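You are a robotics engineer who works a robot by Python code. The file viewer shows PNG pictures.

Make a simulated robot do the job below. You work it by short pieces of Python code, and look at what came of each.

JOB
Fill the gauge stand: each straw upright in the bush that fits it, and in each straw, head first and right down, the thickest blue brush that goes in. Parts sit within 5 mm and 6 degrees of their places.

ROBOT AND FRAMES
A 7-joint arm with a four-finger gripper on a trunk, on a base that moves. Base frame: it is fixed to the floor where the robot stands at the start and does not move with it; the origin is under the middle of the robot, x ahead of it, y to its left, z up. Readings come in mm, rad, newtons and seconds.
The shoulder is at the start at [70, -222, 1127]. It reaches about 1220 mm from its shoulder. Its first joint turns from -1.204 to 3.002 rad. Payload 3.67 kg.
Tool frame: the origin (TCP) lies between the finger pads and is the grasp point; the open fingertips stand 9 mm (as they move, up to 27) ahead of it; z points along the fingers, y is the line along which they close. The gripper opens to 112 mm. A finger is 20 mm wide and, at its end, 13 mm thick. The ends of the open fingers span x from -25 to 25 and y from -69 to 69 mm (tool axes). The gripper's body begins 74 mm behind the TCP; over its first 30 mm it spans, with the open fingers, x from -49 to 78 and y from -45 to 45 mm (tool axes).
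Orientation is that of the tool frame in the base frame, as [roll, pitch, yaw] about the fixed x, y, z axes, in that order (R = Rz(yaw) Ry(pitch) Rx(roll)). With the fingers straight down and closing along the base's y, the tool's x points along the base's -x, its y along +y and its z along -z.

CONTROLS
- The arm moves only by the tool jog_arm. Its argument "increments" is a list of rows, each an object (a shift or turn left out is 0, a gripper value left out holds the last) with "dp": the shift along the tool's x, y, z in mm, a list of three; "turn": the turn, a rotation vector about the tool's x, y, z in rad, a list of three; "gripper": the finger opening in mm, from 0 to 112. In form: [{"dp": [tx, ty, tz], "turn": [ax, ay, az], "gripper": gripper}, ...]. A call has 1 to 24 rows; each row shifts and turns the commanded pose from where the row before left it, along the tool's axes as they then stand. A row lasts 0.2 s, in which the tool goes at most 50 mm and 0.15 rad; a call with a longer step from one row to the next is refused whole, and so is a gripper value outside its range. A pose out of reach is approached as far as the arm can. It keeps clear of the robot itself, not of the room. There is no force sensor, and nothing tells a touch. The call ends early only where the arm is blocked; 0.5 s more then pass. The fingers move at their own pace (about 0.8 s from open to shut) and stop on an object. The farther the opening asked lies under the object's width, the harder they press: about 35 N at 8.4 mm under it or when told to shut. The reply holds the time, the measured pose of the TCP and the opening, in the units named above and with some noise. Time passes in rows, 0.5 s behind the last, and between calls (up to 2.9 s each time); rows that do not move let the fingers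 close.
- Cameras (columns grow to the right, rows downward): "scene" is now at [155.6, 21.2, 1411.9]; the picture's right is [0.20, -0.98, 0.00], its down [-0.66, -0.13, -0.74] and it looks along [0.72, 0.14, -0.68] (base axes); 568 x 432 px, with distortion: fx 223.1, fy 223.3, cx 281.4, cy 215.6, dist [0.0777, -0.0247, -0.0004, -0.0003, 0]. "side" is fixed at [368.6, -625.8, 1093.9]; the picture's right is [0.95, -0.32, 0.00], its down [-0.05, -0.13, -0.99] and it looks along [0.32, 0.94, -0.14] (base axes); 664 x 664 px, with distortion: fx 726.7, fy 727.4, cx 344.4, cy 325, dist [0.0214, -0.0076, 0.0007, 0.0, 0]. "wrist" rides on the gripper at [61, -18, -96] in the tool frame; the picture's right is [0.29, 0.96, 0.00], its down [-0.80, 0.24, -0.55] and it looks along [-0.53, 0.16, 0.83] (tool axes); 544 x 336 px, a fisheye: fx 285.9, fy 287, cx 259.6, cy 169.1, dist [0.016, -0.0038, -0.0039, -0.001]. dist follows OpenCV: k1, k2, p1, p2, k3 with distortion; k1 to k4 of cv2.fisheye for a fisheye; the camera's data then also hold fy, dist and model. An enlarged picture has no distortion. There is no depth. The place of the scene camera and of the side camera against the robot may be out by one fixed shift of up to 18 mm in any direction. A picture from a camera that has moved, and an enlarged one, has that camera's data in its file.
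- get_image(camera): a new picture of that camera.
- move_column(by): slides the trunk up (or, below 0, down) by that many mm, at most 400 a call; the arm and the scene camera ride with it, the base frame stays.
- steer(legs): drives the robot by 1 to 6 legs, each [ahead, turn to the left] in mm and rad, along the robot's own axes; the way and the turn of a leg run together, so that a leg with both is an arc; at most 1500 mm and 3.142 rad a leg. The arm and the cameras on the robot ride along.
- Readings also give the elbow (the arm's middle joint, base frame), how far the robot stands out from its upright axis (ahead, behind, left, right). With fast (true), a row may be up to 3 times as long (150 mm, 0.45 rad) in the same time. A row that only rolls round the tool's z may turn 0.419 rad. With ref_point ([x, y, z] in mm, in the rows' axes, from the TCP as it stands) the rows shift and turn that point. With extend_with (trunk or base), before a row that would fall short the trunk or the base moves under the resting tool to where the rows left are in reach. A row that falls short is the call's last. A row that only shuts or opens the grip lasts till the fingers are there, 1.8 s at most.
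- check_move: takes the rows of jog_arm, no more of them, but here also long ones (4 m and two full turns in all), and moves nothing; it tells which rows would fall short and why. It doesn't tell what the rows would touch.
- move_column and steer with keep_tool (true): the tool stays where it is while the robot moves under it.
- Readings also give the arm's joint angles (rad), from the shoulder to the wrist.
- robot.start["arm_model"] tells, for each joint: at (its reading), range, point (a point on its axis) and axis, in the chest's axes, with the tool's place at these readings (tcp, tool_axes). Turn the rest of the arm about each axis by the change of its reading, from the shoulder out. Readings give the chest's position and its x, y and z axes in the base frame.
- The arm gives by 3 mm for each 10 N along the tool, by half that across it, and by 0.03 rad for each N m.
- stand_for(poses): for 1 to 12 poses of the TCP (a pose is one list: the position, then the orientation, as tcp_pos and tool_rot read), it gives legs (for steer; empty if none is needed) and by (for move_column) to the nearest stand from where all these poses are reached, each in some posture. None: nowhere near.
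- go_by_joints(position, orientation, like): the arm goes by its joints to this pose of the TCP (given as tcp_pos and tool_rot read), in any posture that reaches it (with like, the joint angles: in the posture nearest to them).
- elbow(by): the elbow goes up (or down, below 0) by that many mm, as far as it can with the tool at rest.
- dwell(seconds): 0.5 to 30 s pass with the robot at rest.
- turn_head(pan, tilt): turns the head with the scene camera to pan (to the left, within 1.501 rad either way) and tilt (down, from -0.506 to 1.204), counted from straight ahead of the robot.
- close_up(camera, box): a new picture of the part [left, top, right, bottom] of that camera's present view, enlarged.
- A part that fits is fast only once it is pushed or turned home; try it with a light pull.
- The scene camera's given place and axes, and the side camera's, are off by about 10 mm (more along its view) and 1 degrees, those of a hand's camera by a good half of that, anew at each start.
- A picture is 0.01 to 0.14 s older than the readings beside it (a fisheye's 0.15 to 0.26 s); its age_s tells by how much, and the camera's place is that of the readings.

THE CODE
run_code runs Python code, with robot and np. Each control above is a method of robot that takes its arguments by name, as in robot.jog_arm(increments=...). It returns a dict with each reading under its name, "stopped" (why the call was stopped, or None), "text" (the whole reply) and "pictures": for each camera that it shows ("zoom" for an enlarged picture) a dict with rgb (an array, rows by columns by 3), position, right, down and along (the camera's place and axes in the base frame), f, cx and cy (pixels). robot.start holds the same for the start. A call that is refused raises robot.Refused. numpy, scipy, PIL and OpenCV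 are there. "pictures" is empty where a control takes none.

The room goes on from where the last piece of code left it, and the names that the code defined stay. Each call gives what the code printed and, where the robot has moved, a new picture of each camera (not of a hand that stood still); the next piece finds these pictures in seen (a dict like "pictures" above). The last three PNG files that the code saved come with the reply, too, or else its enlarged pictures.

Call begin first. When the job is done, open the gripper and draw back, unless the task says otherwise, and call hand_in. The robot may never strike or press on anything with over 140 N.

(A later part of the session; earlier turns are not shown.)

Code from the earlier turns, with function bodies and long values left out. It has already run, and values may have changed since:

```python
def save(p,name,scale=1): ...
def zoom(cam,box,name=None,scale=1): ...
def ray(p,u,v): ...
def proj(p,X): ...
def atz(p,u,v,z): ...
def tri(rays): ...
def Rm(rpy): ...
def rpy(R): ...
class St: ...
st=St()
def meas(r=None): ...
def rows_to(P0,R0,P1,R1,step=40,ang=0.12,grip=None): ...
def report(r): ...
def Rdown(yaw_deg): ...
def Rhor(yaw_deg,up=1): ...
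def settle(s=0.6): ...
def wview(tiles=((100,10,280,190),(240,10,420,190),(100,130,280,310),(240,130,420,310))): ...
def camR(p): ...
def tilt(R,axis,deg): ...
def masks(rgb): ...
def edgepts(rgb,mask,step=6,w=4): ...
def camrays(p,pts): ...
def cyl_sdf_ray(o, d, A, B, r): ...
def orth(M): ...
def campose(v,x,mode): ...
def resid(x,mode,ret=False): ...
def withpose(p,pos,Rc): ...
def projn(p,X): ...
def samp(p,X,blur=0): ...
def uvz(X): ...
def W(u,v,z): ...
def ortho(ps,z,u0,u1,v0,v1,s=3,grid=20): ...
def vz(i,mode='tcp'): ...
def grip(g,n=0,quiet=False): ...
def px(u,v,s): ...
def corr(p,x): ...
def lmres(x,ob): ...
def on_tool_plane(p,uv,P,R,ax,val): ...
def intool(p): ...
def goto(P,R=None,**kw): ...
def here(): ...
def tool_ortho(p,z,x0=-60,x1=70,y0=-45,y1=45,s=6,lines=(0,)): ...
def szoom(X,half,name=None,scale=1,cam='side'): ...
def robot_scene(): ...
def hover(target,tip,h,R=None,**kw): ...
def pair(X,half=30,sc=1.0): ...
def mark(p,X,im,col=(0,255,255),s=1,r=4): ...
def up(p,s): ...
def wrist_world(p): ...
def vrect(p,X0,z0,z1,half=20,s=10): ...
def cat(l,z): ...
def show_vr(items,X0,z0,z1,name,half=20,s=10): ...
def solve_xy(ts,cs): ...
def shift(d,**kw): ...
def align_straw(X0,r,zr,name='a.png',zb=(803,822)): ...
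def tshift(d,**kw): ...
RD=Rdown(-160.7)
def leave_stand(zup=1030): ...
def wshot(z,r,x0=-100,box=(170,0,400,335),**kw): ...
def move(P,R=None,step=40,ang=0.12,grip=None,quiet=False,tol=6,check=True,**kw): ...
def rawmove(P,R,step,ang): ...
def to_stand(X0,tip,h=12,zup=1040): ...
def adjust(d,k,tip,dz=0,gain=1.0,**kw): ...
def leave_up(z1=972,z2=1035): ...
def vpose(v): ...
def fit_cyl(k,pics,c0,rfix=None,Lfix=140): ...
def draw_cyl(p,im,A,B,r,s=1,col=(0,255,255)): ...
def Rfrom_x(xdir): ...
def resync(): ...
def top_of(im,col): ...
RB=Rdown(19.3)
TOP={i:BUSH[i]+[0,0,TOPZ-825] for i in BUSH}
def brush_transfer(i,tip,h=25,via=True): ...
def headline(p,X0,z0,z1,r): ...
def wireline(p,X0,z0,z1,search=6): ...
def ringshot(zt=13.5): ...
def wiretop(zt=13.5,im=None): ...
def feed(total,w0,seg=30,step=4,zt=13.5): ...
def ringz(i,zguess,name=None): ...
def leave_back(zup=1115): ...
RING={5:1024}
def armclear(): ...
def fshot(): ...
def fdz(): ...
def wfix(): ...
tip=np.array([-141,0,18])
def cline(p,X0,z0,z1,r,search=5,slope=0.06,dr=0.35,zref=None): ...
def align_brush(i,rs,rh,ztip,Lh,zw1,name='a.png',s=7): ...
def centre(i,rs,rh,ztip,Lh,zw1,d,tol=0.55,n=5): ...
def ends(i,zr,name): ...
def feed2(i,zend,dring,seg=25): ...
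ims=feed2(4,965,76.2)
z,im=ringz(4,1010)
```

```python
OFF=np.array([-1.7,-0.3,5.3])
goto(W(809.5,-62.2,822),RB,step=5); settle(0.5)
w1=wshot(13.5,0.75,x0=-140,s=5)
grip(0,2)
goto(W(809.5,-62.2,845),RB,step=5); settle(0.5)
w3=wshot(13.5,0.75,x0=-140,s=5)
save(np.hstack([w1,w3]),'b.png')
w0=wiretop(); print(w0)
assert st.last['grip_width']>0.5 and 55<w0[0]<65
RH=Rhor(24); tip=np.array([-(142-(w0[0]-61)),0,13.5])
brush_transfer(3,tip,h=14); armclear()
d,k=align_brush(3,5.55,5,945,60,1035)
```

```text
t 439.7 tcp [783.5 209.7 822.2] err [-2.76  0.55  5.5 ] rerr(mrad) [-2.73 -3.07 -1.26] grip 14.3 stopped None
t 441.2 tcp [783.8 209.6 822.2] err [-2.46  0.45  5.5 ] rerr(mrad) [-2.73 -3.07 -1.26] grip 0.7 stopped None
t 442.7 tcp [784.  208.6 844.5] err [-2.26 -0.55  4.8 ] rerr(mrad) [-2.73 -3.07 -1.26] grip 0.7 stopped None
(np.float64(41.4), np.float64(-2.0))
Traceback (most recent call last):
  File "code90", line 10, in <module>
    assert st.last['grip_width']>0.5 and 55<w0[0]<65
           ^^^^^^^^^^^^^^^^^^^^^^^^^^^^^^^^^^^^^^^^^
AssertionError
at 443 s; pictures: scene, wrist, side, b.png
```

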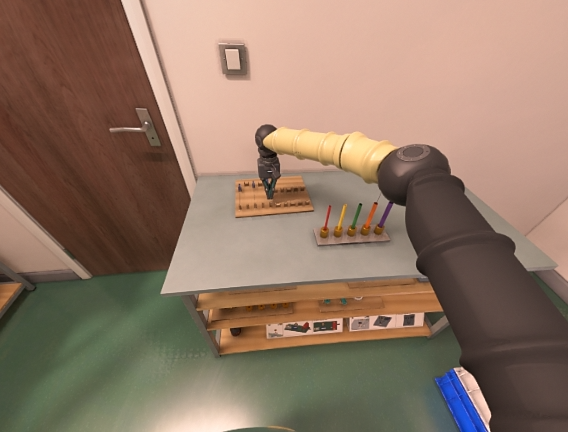

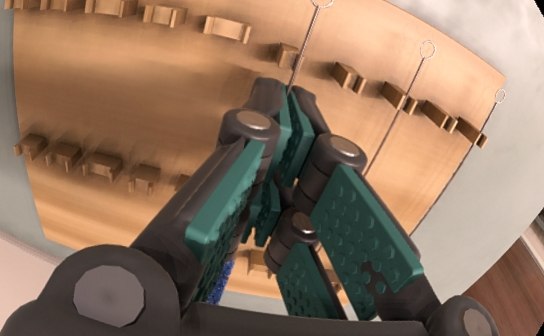

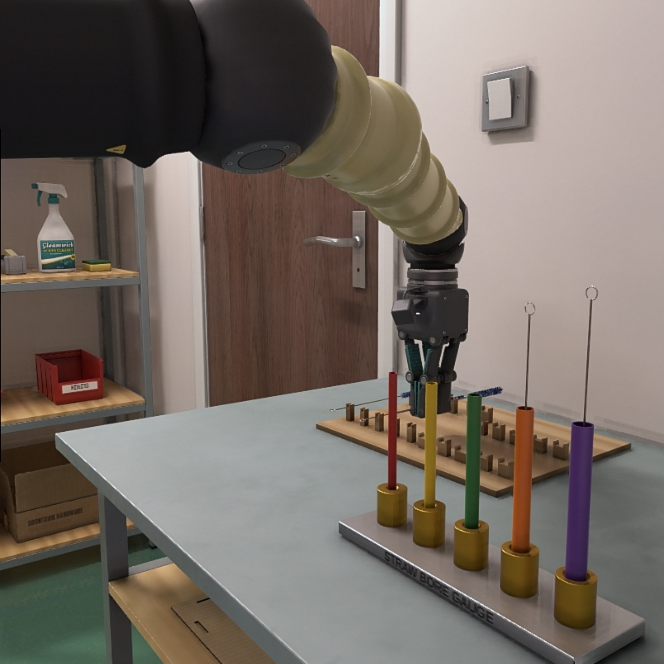

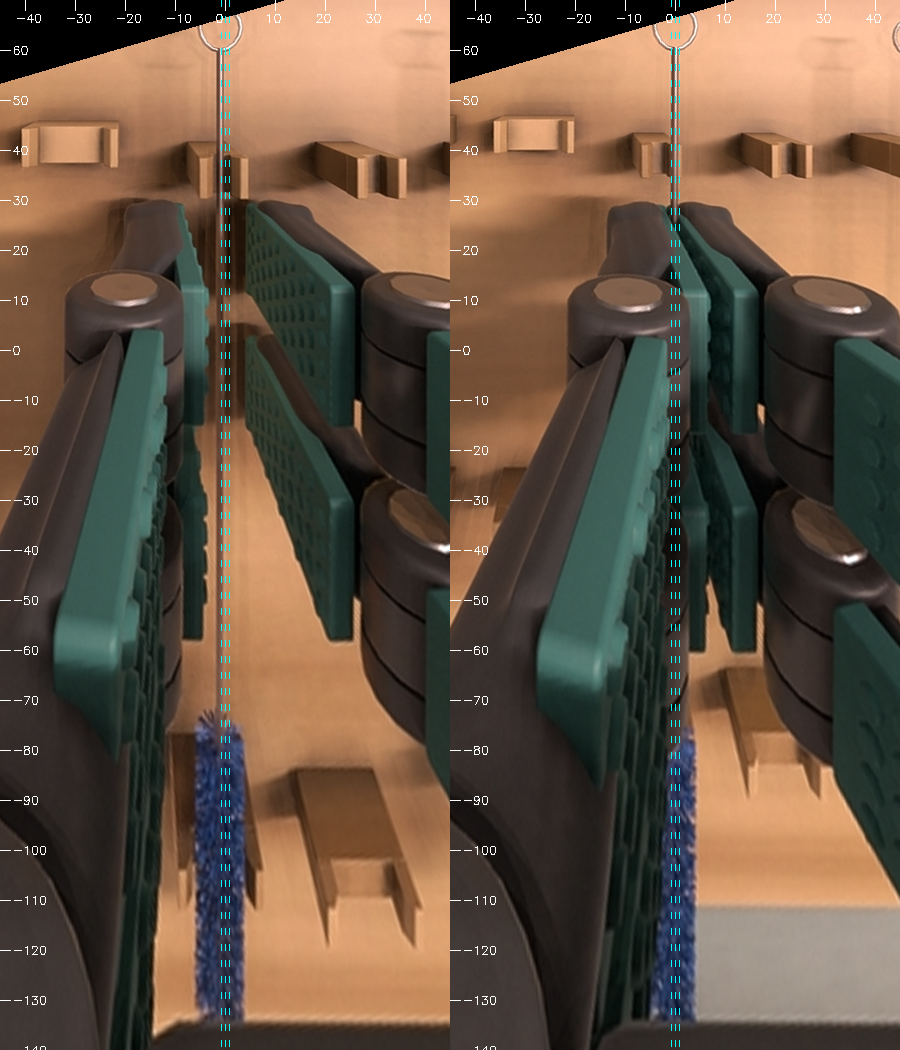

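```python
RH=Rhor(24); tip=np.array([-143,0,13.5])
brush_transfer(3,tip,h=14); armclear()
d,k=align_brush(3,5.55,5,945,60,1035)
print(wiretop())
```

```text
t 455.6 tcp [ 627.5   18.3 1114. ] err [-3.28 -0.99  5.8 ] rerr(mrad) [-2.46  4.12 -0.47] grip 0.7 stopped None
t 458.5 tcp [ 650.  -130.1 1091.2] err [0.09 0.28 8.  ] rerr(mrad) [-2.91  6.14  1.53] grip 0.7 stopped None
[2.244, 0.85, 0.688, 2.278, -0.33, 0.906, 2.255] [260.1, -597.0, 1328.2]
arm axis to tops {1: 310, 2: 293, 3: 283, 4: 246, 5: 250} elbow [ 260.1 -597.  1328.2]
side head 0.45 k 0.001 r 4.65 | wire 0.5 k 0.001 | kk 0.001 tip 0.42 | straw top -0.31 k 0.0
scene head -1.83 k -0.003 r 4.65 | wire -1.72 k -0.001 | kk 0.002 tip -1.89 | straw top 0.08 k 0.0
offset [1.73 1.6  0.  ] lean mrad [-0.14 -2.16  0.  ]
(np.float64(60.5), np.float64(-0.2))
at 459 s; pictures: scene, wrist, side, a.png
```

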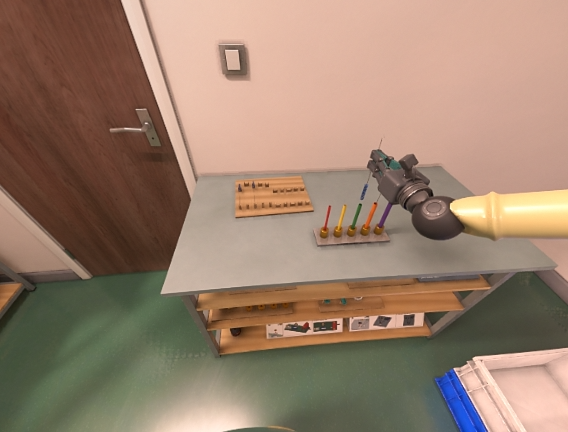

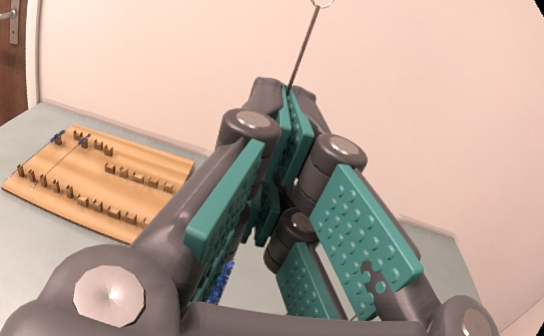

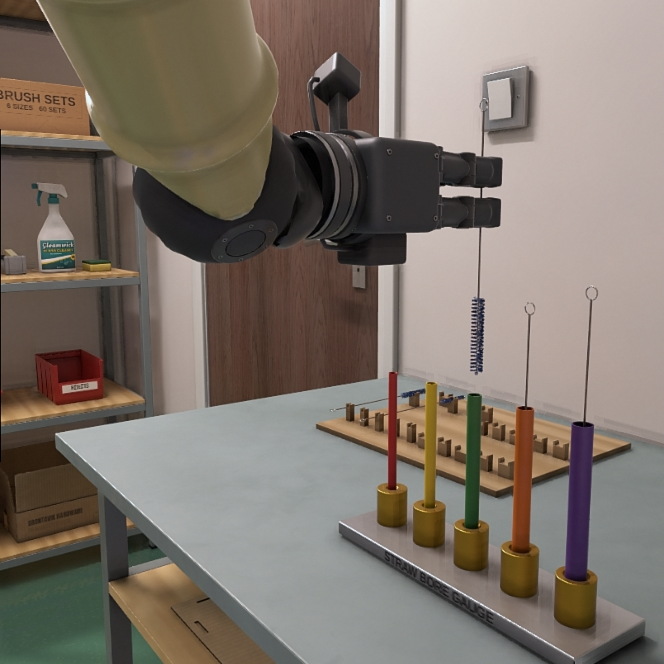

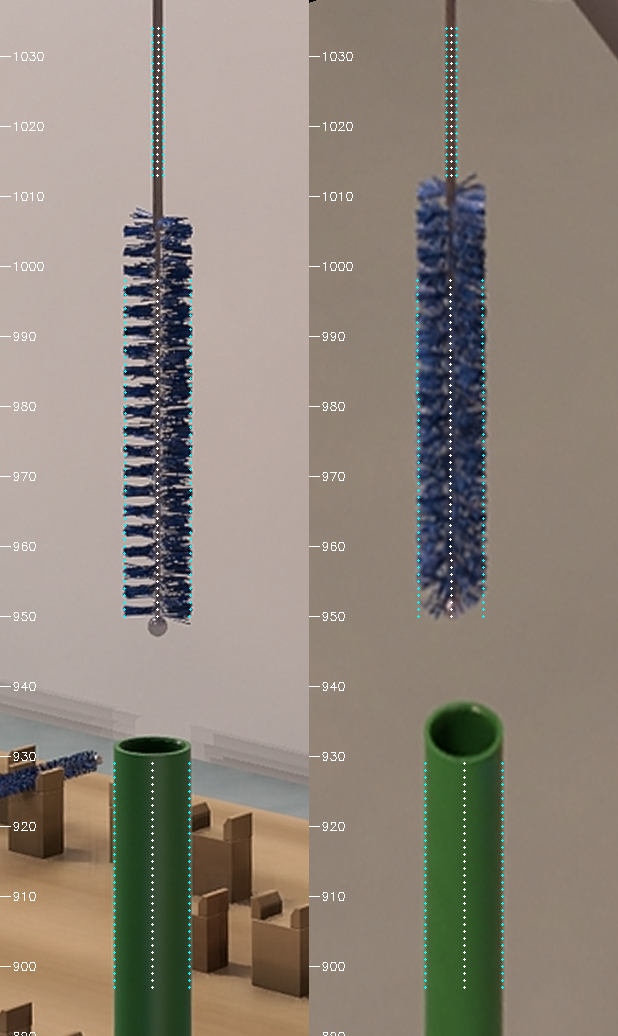

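```python
OFF=np.array([-0.5,0,7.3])
shift([-d[0]*0.9,-d[1]*0.9,-11.5],step=4)
d,k=align_brush(3,5.55,5,935,60,1025)
d=centre(3,5.55,5,935,60,1025,d,tol=0.5)
ends(3,1142,'b.png'); print(st.last['tcp_pos'])
if np.linalg.norm(d)<0.65:
    shift([-d[0]*0.4,-d[1]*0.4,-14],step=1.5); settle(0.5); print(wiretop())
    a=szoom(TOP[3]+[0,0,5],30);b=szoom(TOP[3]+[0,0,5],45,cam='scene')
    show_vr([(a,[]),(b,[])],TOP[3],905,960,'c.png',s=12)
```

```text
t 459.9 tcp [ 649.3 -132.4 1079.1] err [ 0.95 -0.58  7.4 ] rerr(mrad) [-2.07  4.33  0.53] grip 0.7 stopped None
side head 0.76 k 0.001 r 4.65 | wire 0.8 k -0.001 | kk 0.001 tip 0.73 | straw top -0.27 k 0.002
scene head 1.01 k -0.001 r 4.65 | wire 1.13 k -0.002 | kk 0.002 tip 0.94 | straw top -0.1 k 0.0
offset [ 0.49 -1.19  0.  ] lean mrad [-0.38 -2.38  0.  ]
side head -0.94 k 0.001 r 4.7 | wire -0.91 k 0.002 | kk 0.001 tip -0.96 | straw top -0.27 k 0.002
scene head 0.02 k -0.001 r 4.7 | wire 0.12 k -0.002 | kk 0.002 tip -0.04 | straw top -0.13 k 0.0
offset [-0.73  0.09  0.  ] lean mrad [-0.41 -1.93  0.  ]
side head -0.67 k 0.002 r 4.7 | wire -0.62 k -0.0 | kk 0.001 tip -0.7 | straw top -0.27 k 0.002
scene head 0.01 k -0.001 r 4.65 | wire 0.11 k -0.001 | kk 0.002 tip -0.05 | straw top -0.16 k 0.0
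offset [-0.49  0.01  0.  ] lean mrad [-0.05 -2.07  0.  ]
[647.7, -131.7, 1077.8]
t 465.1 tcp [ 647.5 -130.9 1064.5] err [-1.22  0.15  6.8 ] rerr(mrad) [-2.31  4.21  2.53] grip 0.7 stopped None
(np.float64(60.5), np.float64(-0.2))
at 466 s; pictures: scene, wrist, side, a.png, b.png, c.png
```

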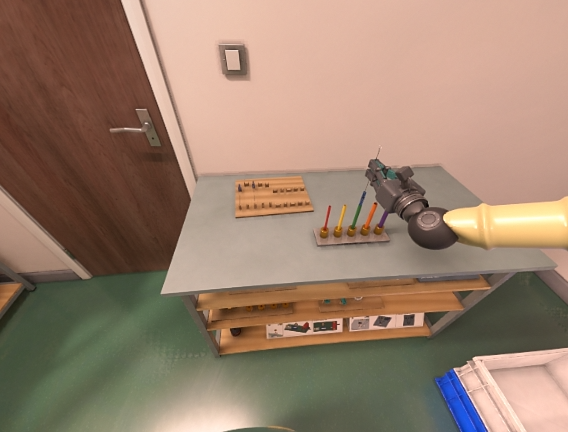

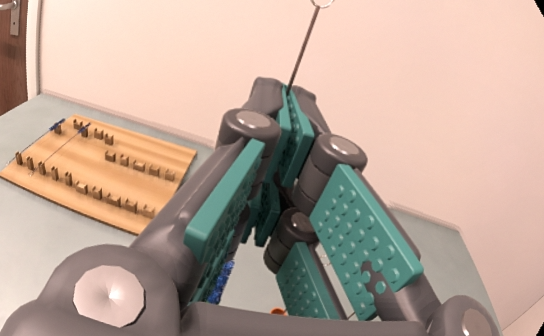

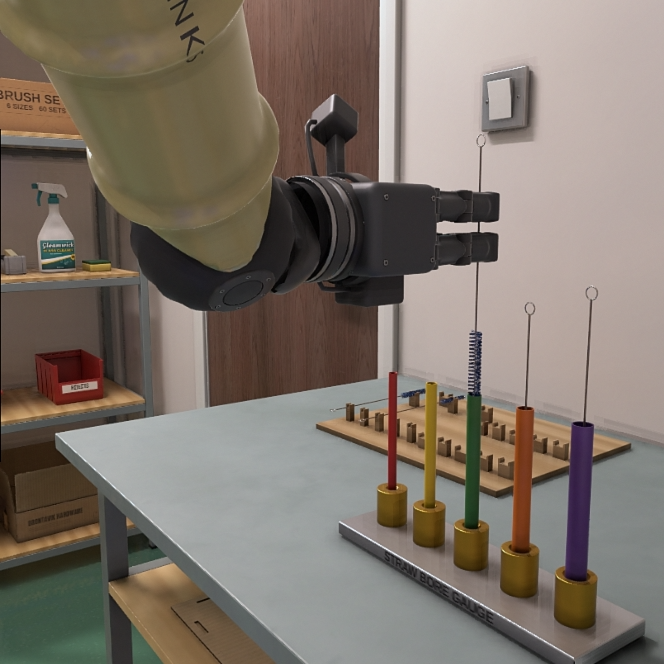

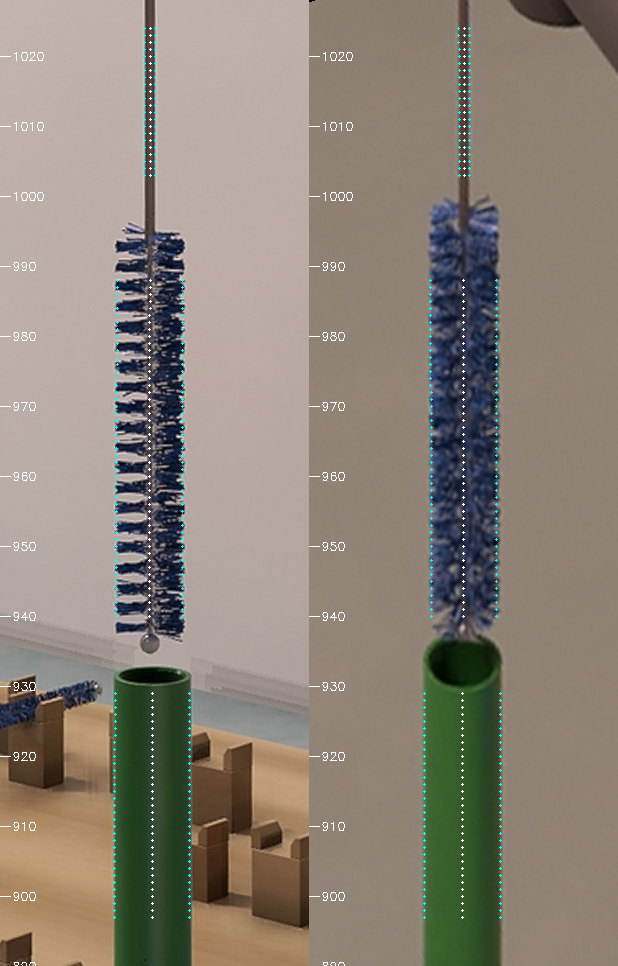

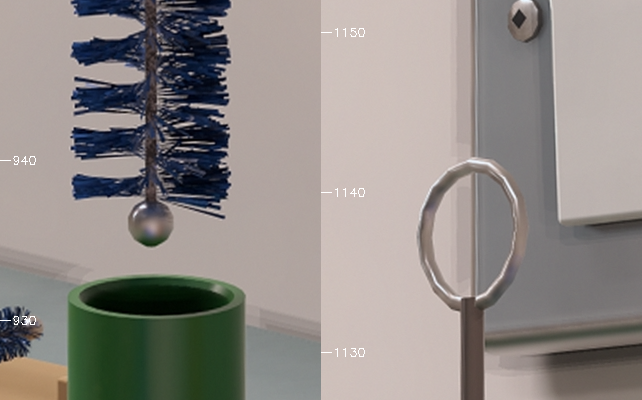

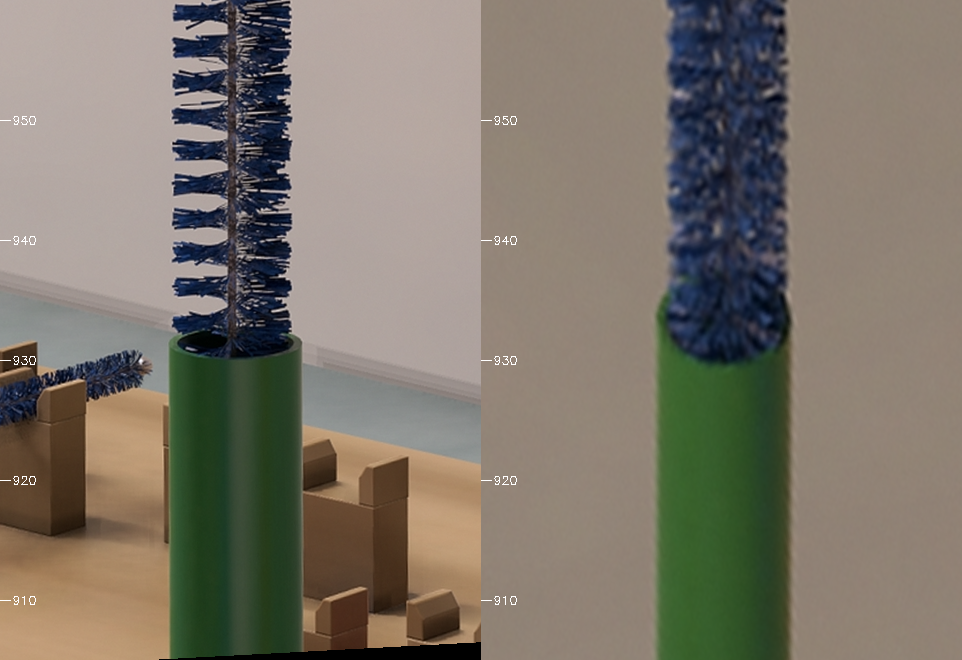

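```python
ok=feed(here()[2]-963.5,(60.5,0),seg=26)
if ok:
    grip(16,5)
    z,im=ringz(3,1000); print(z); save(im,'a.png')
```

```text
t 467.3 tcp [ 648.7 -130.3 1038.5] err [-0.02  0.75  6.17] rerr(mrad) [-3.72  4.45  4.53] grip 0.7 stopped None
  wire top (np.float64(60.5), np.float64(-0.2))
t 469.5 tcp [ 647.1 -131.6 1012.4] err [-1.62 -0.55  5.45] rerr(mrad) [-1.66  3.41  2.53] grip 0.7 stopped None
  wire top (np.float64(60.5), np.float64(-0.2))
t 471.9 tcp [ 647.4 -131.3  989.2] err [-1.32 -0.25  7.62] rerr(mrad) [-2.9   5.02  1.53] grip 0.7 stopped None
  wire top (np.float64(60.5), np.float64(-0.2))
t 474.0 tcp [ 647.8 -130.9  963.7] err [-0.92  0.15  7.5 ] rerr(mrad) [-2.66  5.15  1.53] grip 0.7 stopped None
  wire top (np.float64(60.5), np.float64(-0.2))
t 476.1 tcp [ 646.7 -131.5  962.9] err [-2.02 -0.45  6.7 ] rerr(mrad) [-1.52  3.48  4.71] grip 15.8 stopped None
999.47
at 476 s; pictures: scene, wrist, side, a.png
```

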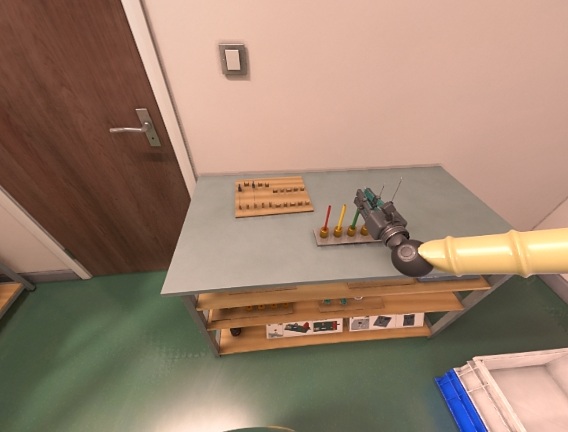

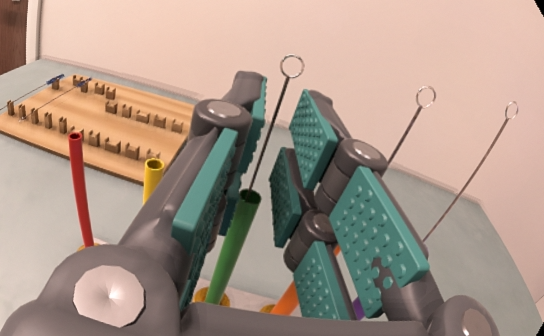

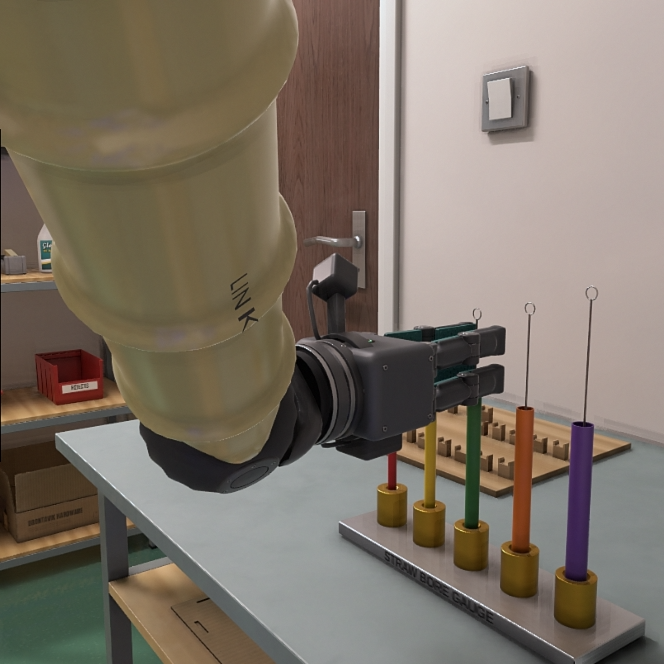

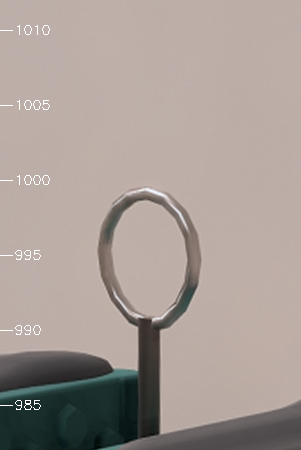

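```python
RING[3]=1000
leave_back()
OFF=OFF+ (np.array(st.last['tcp_pos'])-here())*0.6
goto(W(809.5,61.3,900),RB,grip=14,quiet=True); armclear()
goto(W(809.5,61.3,846),RB,step=15); settle(); armclear()
save(wshot(st.last['tcp_pos'][2]-809,0.75,x0=-120),'a.png')
```

```text
t 490.3 tcp [719.  241.4 998.6] err [-2.09 -0.35  5.9 ] rerr(mrad) [-5.33  1.3   5.75] grip 22.0 stopped None
[1.852, -0.044, 1.302, 1.091, 1.95, 1.468, -2.407] [465.5, -162.7, 1259.0]
arm axis to tops {1: 262, 2: 287, 3: 268, 4: 297, 5: 326} elbow [ 452.8  -54.2 1177.4]
t 492.7 tcp [741.4 324.4 845.4] err [-3.8  -1.22  5.86] rerr(mrad) [-3.17  4.18  8.75] grip 13.9 stopped None
arm axis to tops {1: 229, 2: 257, 3: 246, 4: 279, 5: 311} elbow [ 455.2  -54.5 1146.9]
at 493 s; pictures: scene, wrist, side, a.png
```

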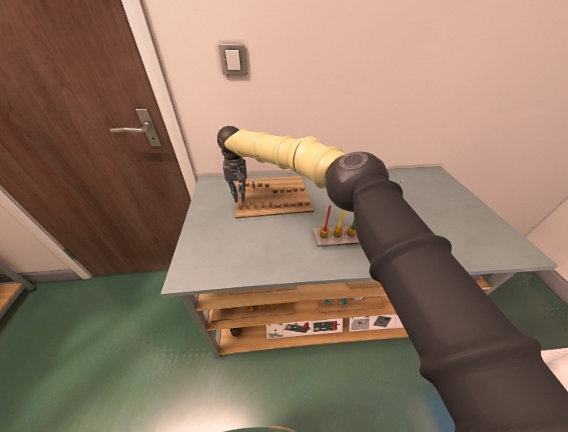

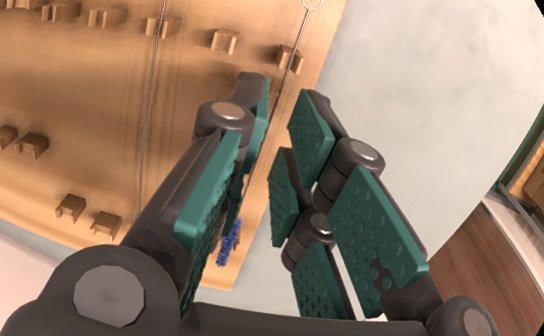

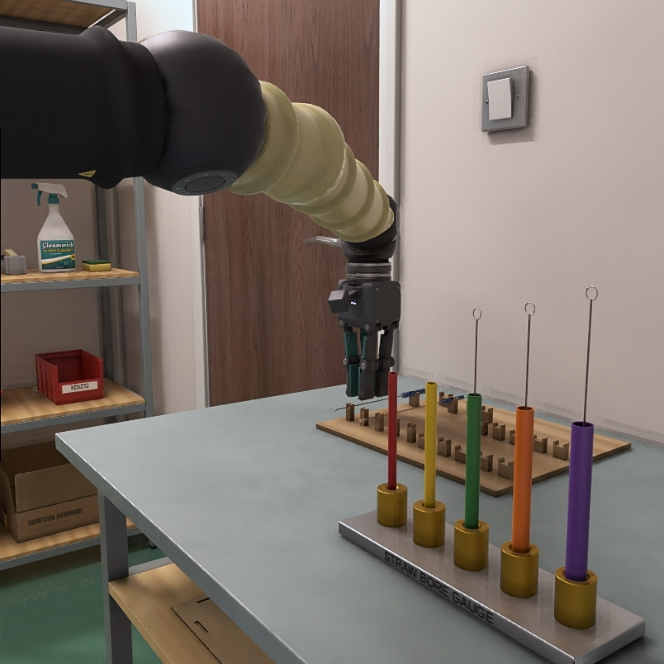

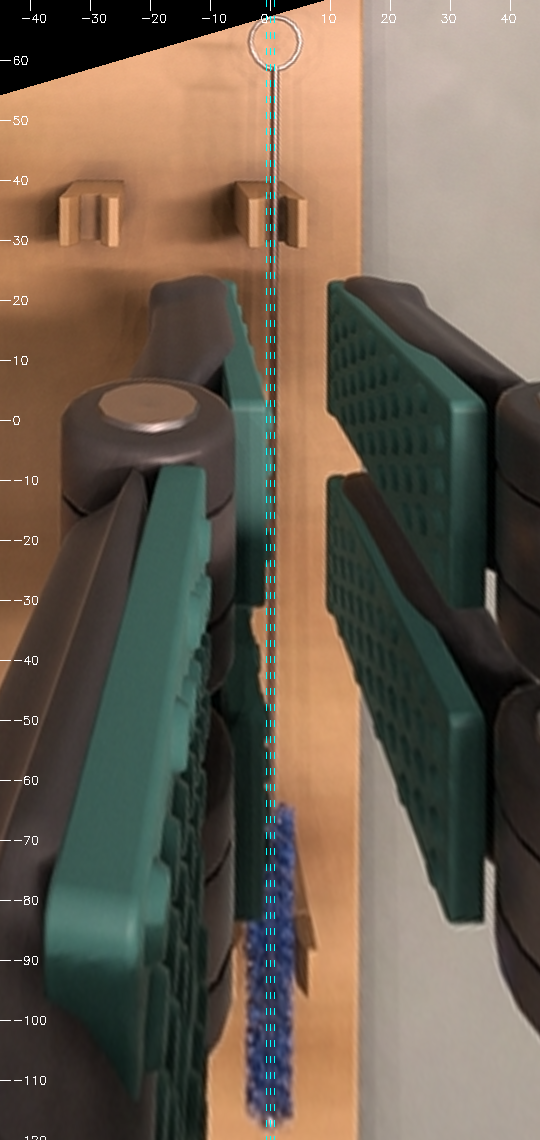

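```python
goto(W(811,61.7,822.5),RB,step=5); settle(0.5)
w1=wshot(13.5,0.75,x0=-140,s=5)
grip(0,2)
goto(W(811,61.7,845),RB,step=5); settle(0.5)
w3=wshot(13.5,0.75,x0=-140,s=5)
save(np.hstack([w1,w3]),'b.png')
assert st.last['grip_width']>0.45
RH=Rhor(26); tip=np.array([-120.5,0,13.5])
brush_transfer(2,tip,h=14); armclear()
d,k=align_brush(2,4.65,4,946,52,1025)
print(wiretop())
```

```text
t 494.8 tcp [742.9 326.6 822.2] err [-3.59  0.11  6.16] rerr(mrad) [-2.5   2.29  8.75] grip 13.9 stopped None
t 496.2 tcp [743.2 326.6 821.7] err [-3.29  0.11  5.66] rerr(mrad) [-2.5   2.29  8.75] grip 0.6 stopped None
t 497.7 tcp [742.7 325.7 845.1] err [-3.79 -0.79  6.56] rerr(mrad) [-2.5   2.29  8.75] grip 0.6 stopped None
t 512.3 tcp [ 627.7   17.7 1092.6] err [-2.83 -1.5   8.06] rerr(mrad) [-3.2   3.57  1.62] grip 0.6 stopped None
t 514.8 tcp [ 635.   -86.2 1068.1] err [-0.7  -3.33  8.56] rerr(mrad) [-1.89  2.06  5.62] grip 0.6 stopped None
[2.147, 0.794, 0.754, 2.295, -0.342, 0.974, 2.232] [298.4, -576.6, 1311.1]
arm axis to tops {1: 284, 2: 272, 3: 241, 4: 245, 5: 258} elbow [ 298.4 -576.6 1311.1]
side head 0.68 k 0.002 r 3.75 | wire 0.81 k 0.003 | kk 0.003 tip 0.6 | straw top -0.17 k -0.004
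scene head 2.17 k -0.004 r 3.72 | wire 2.15 k -0.005 | kk -0.0 tip 2.18 | straw top 0.41 k 0.0
offset [-0.   -1.79  0.  ] lean mrad [ 3.23 -0.2   0.  ]
(np.float64(61.5), np.float64(-0.1))
at 515 s; pictures: scene, wrist, side, b.png, a.png
```

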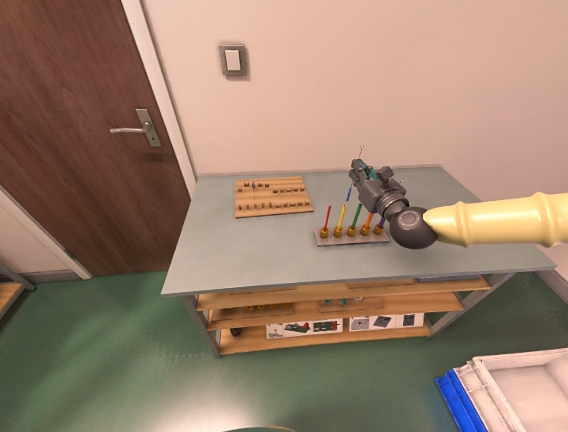

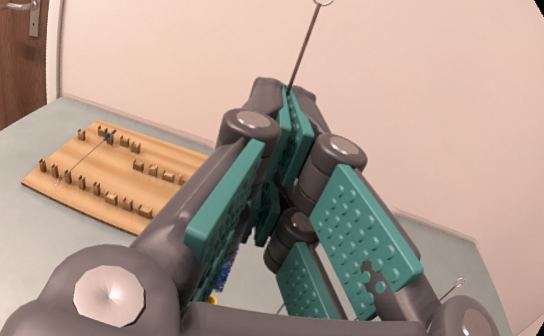

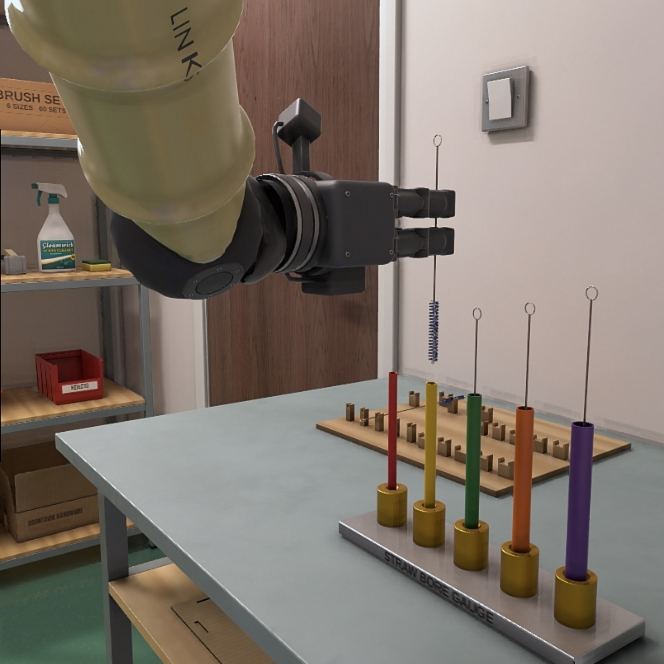

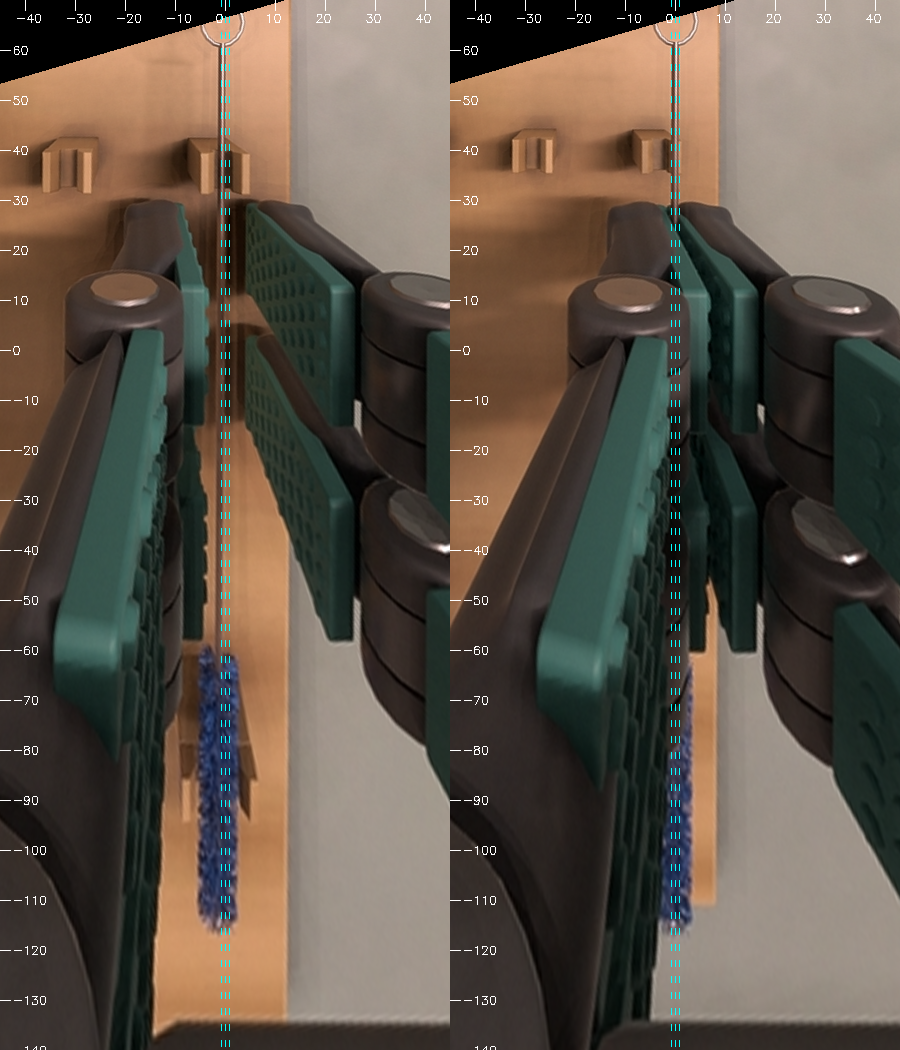

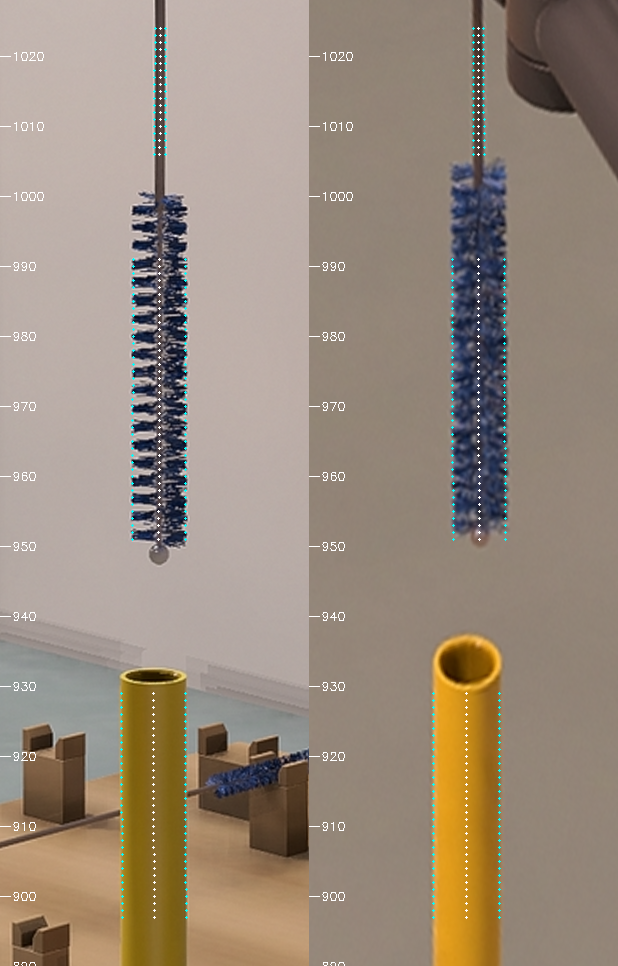

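```python
OFF=np.array([-1.2,-2.0,8.0])
wireline.__defaults__=(3,)
shift([-d[0]*0.8,-d[1]*0.8,-12],step=4)
d,k=align_brush(2,4.65,4,935,52,1012)
d=centre(2,4.65,4,935,52,1012,d,tol=0.45)
ends(2,1120,'b.png'); print(st.last['tcp_pos'])
if np.linalg.norm(d)<0.6:
    shift([-d[0]*0.4,-d[1]*0.4,-14],step=1.5); settle(0.5); print(wiretop())
    a=szoom(TOP[2]+[0,0,5],30);b=szoom(TOP[2]+[0,0,5],45,cam='scene')
    show_vr([(a,[]),(b,[])],TOP[2],905,960,'c.png',s=12)
```

```text
t 517.1 tcp [ 634.2  -82.4 1057.1] err [-1.51 -0.96  9.56] rerr(mrad) [-3.    3.75  2.62] grip 0.6 stopped None
side head -0.35 k 0.001 r 3.75 | wire -0.2 k 0.001 | kk 0.003 tip -0.44 | straw top -0.14 k -0.004
scene head -0.32 k -0.001 r 3.75 | wire -0.31 k -0.005 | kk 0.0 tip -0.33 | straw top 0.44 k 0.0
offset [0.04 0.77 0.  ] lean mrad [ 3.32 -0.81  0.  ]
side head -0.35 k 0.0 r 3.75 | wire -0.19 k 0.002 | kk 0.004 tip -0.45 | straw top -0.14 k -0.004
scene head -0.32 k -0.002 r 3.72 | wire -0.3 k -0.005 | kk 0.0 tip -0.34 | straw top 0.48 k 0.002
offset [0.05 0.81 0.  ] lean mrad [ 3.65 -1.11  0.  ]
side head 0.4 k -0.0 r 3.75 | wire 0.54 k 0.002 | kk 0.003 tip 0.31 | straw top -0.14 k -0.004
scene head 0.56 k -0.004 r 3.75 | wire 0.55 k -0.005 | kk -0.0 tip 0.57 | straw top 0.38 k 0.0
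offset [ 0.38 -0.26  0.  ] lean mrad [ 3.38 -0.38  0.  ]
side head -0.59 k 0.001 r 3.75 | wire -0.47 k 0.004 | kk 0.003 tip -0.67 | straw top -0.14 k -0.004
scene head 0.47 k -0.003 r 3.7 | wire 0.47 k -0.005 | kk 0.0 tip 0.46 | straw top 0.48 k 0.002
offset [-0.53  0.11  0.  ] lean mrad [ 2.9  -0.67  0.  ]
side head -0.6 k 0.002 r 3.75 | wire -0.47 k 0.004 | kk 0.003 tip -0.67 | straw top -0.14 k -0.004
scene head 0.47 k -0.002 r 3.72 | wire 0.46 k -0.006 | kk -0.0 tip 0.47 | straw top 0.48 k 0.002
offset [-0.54  0.1   0.  ] lean mrad [ 3.03 -0.35  0.  ]
side head -0.58 k 0.002 r 3.75 | wire -0.47 k 0.004 | kk 0.003 tip -0.65 | straw top -0.14 k -0.004
scene head 0.46 k -0.004 r 3.72 | wire 0.46 k -0.006 | kk -0.0 tip 0.47 | straw top 0.48 k 0.002
offset [-0.52  0.1   0.  ] lean mrad [ 2.65 -0.33  0.  ]
[633.4, -83.2, 1055.5]
t 524.4 tcp [ 635.8  -82.2 1040.9] err [-0.54  0.35  7.36] rerr(mrad) [-4.05  5.46  6.62] grip 0.6 stopped None
(np.float64(61.5), np.float64(-0.1))
at 525 s; pictures: scene, wrist, side, a.png, b.png, c.png
```

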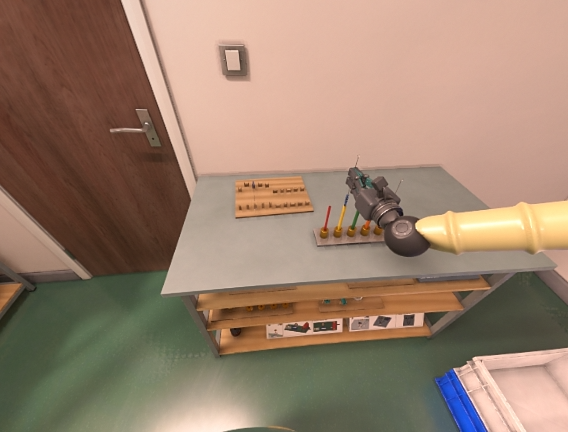

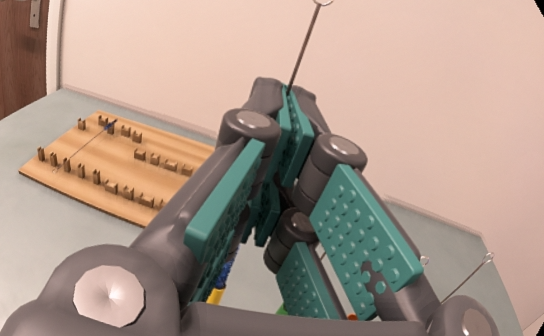

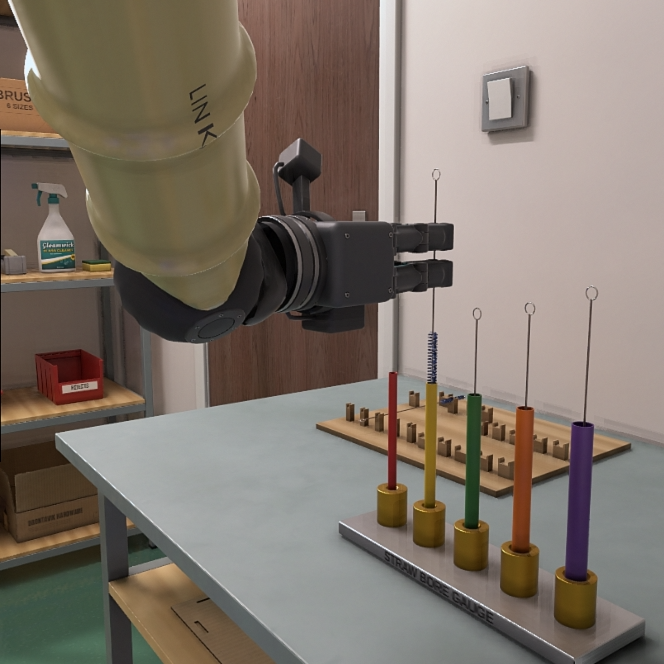

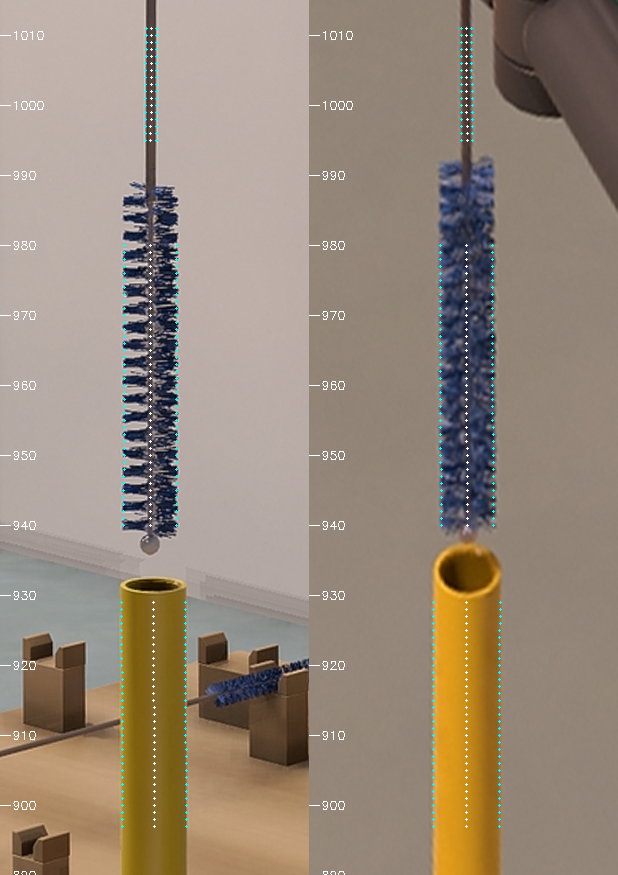

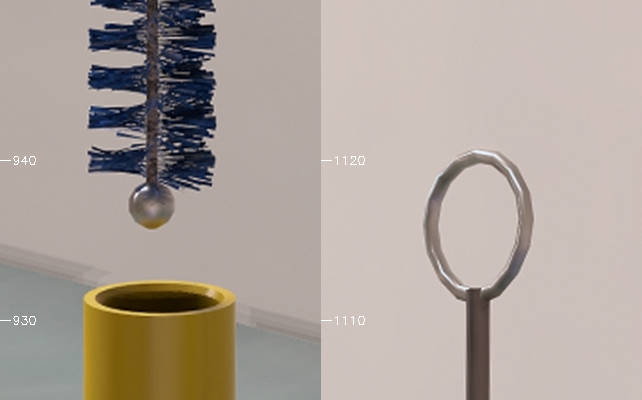

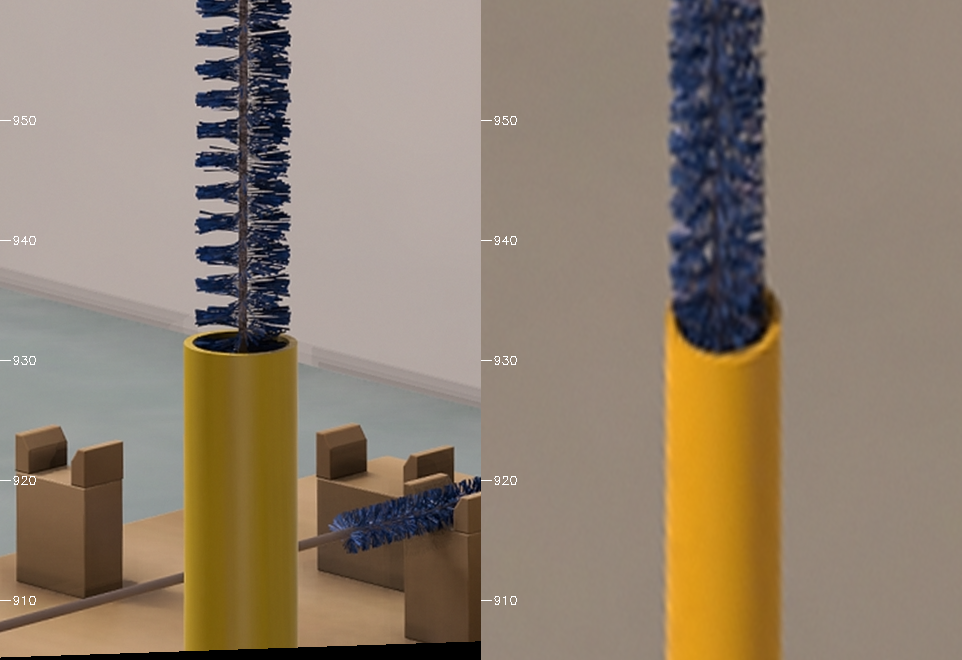

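```python
ok=feed(here()[2]-963.5,(61.5,0),seg=26)
if ok:
    grip(22,5)
    w=wshot(13.5,0.75,x0=-60); save(w,'b.png')
    tshift([0,0,-38],step=8); settle(0.5)
    z,im=ringz(2,977); print(z); save(im,'a.png')
```

```text
t 526.4 tcp [ 636.5  -81.7 1021.9] err [0.16 0.85 7.87] rerr(mrad) [-1.93  2.02  5.62] grip 0.6 stopped None
  wire top (np.float64(61.5), np.float64(-0.1))
t 528.3 tcp [ 635.3  -82.9 1001.4] err [-1.04 -0.35  6.88] rerr(mrad) [-3.1   3.66  5.62] grip 0.6 stopped None
  wire top (np.float64(61.5), np.float64(-0.2))
t 530.3 tcp [634.7 -83.1 983.2] err [-1.64 -0.55  8.19] rerr(mrad) [-4.18  5.36  4.62] grip 0.6 stopped None
  wire top (np.float64(61.5), np.float64(-0.2))
t 532.1 tcp [635.2 -84.8 964.7] err [-1.14 -2.25  9.2 ] rerr(mrad) [-2.59  2.77  1.62] grip 0.6 stopped None
  wire top (np.float64(61.5), np.float64(-0.2))
t 534.2 tcp [635.2 -85.  964.6] err [-1.14 -2.45  9.1 ] rerr(mrad) [-2.14  3.14  5.62] grip 22.0 stopped None
t 535.7 tcp [ 599.8 -100.7  962.9] err [-2.38 -1.49  7.4 ] rerr(mrad) [-2.72  3.95  3.62] grip 22.0 stopped None
981.67
at 536 s; pictures: scene, wrist, side, b.png, a.png
```

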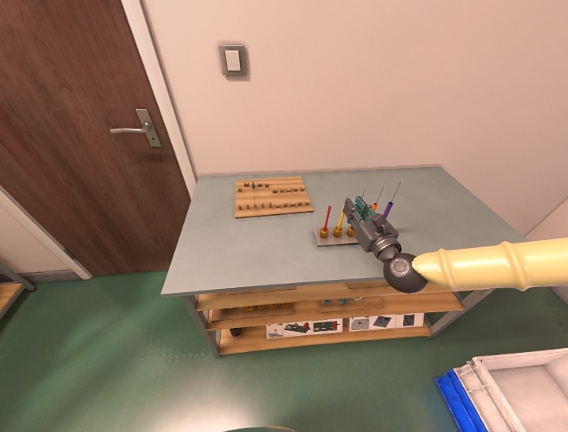

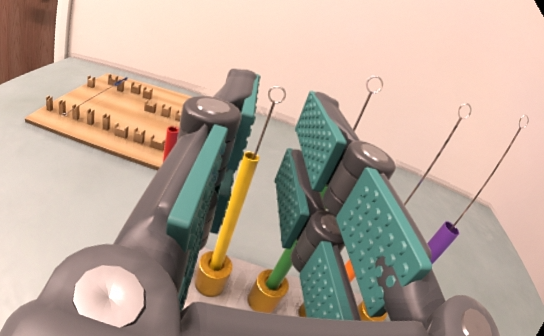

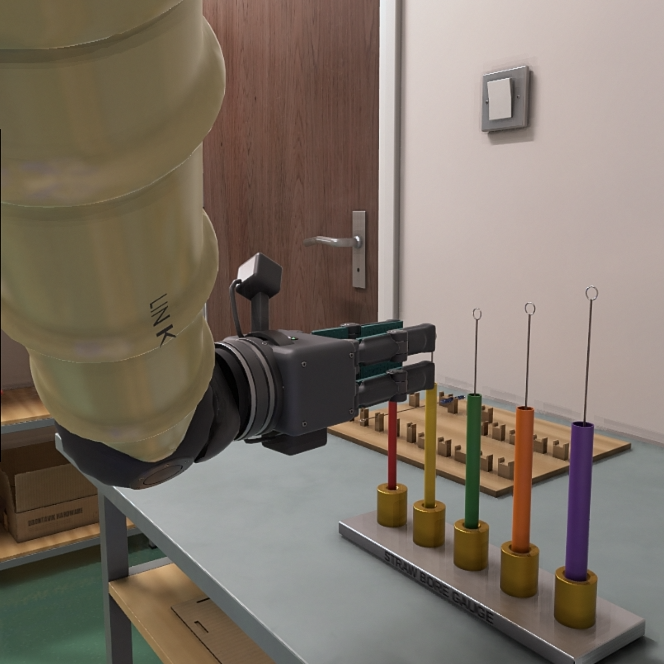

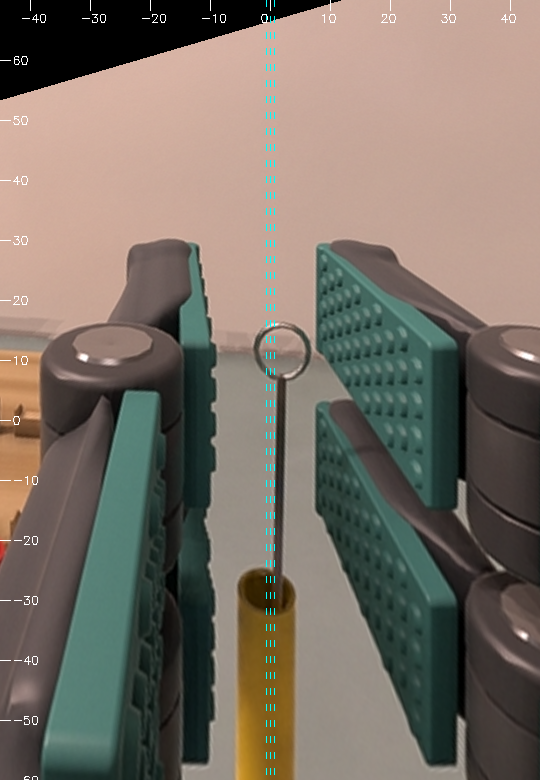

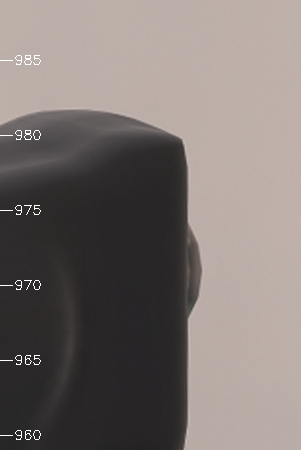

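```python
RING[2]=977
def leave_rest(zup=1115):
    p=here(); goto([p[0],p[1],zup],step=30,quiet=True)
    goto(W(620,-170,zup+10),tilt(RH,'y',-25),quiet=True)
    goto(W(750,-30,1080),RD,quiet=True)
    goto(W(750,-10,1050),Rdown(-70),quiet=True)
    goto(W(760,-10,1000),RB)
leave_rest()
print('yellow ring',ringz(2,977)[0])
OFF=OFF+ (np.array(st.last['tcp_pos'])-here())*0.7
goto(W(810,0,900),RB,grip=14,quiet=True); armclear()
goto(W(810,0,846),RB,step=15); settle(); armclear()
save(wshot(st.last['tcp_pos'][2]-809,0.75,x0=-120),'a.png')
```

```text
t 550.3 tcp [717.8 243.2 999.7] err [-3.99 -0.55  7.7 ] rerr(mrad) [-3.45  1.96  6.75] grip 22.0 stopped None
yellow ring 975.93
arm axis to tops {1: 245, 2: 227, 3: 237, 4: 264, 5: 291} elbow [ 466.  -105.4 1186.7]
t 552.9 tcp [764.7 267.9 846.6] err [-2.93 -0.8   8.39] rerr(mrad) [-5.33  1.3   5.75] grip 13.8 stopped None
arm axis to tops {1: 207, 2: 195, 3: 212, 4: 243, 5: 274} elbow [ 468.5 -100.3 1152.7]
at 554 s; pictures: scene, wrist, side, a.png
```

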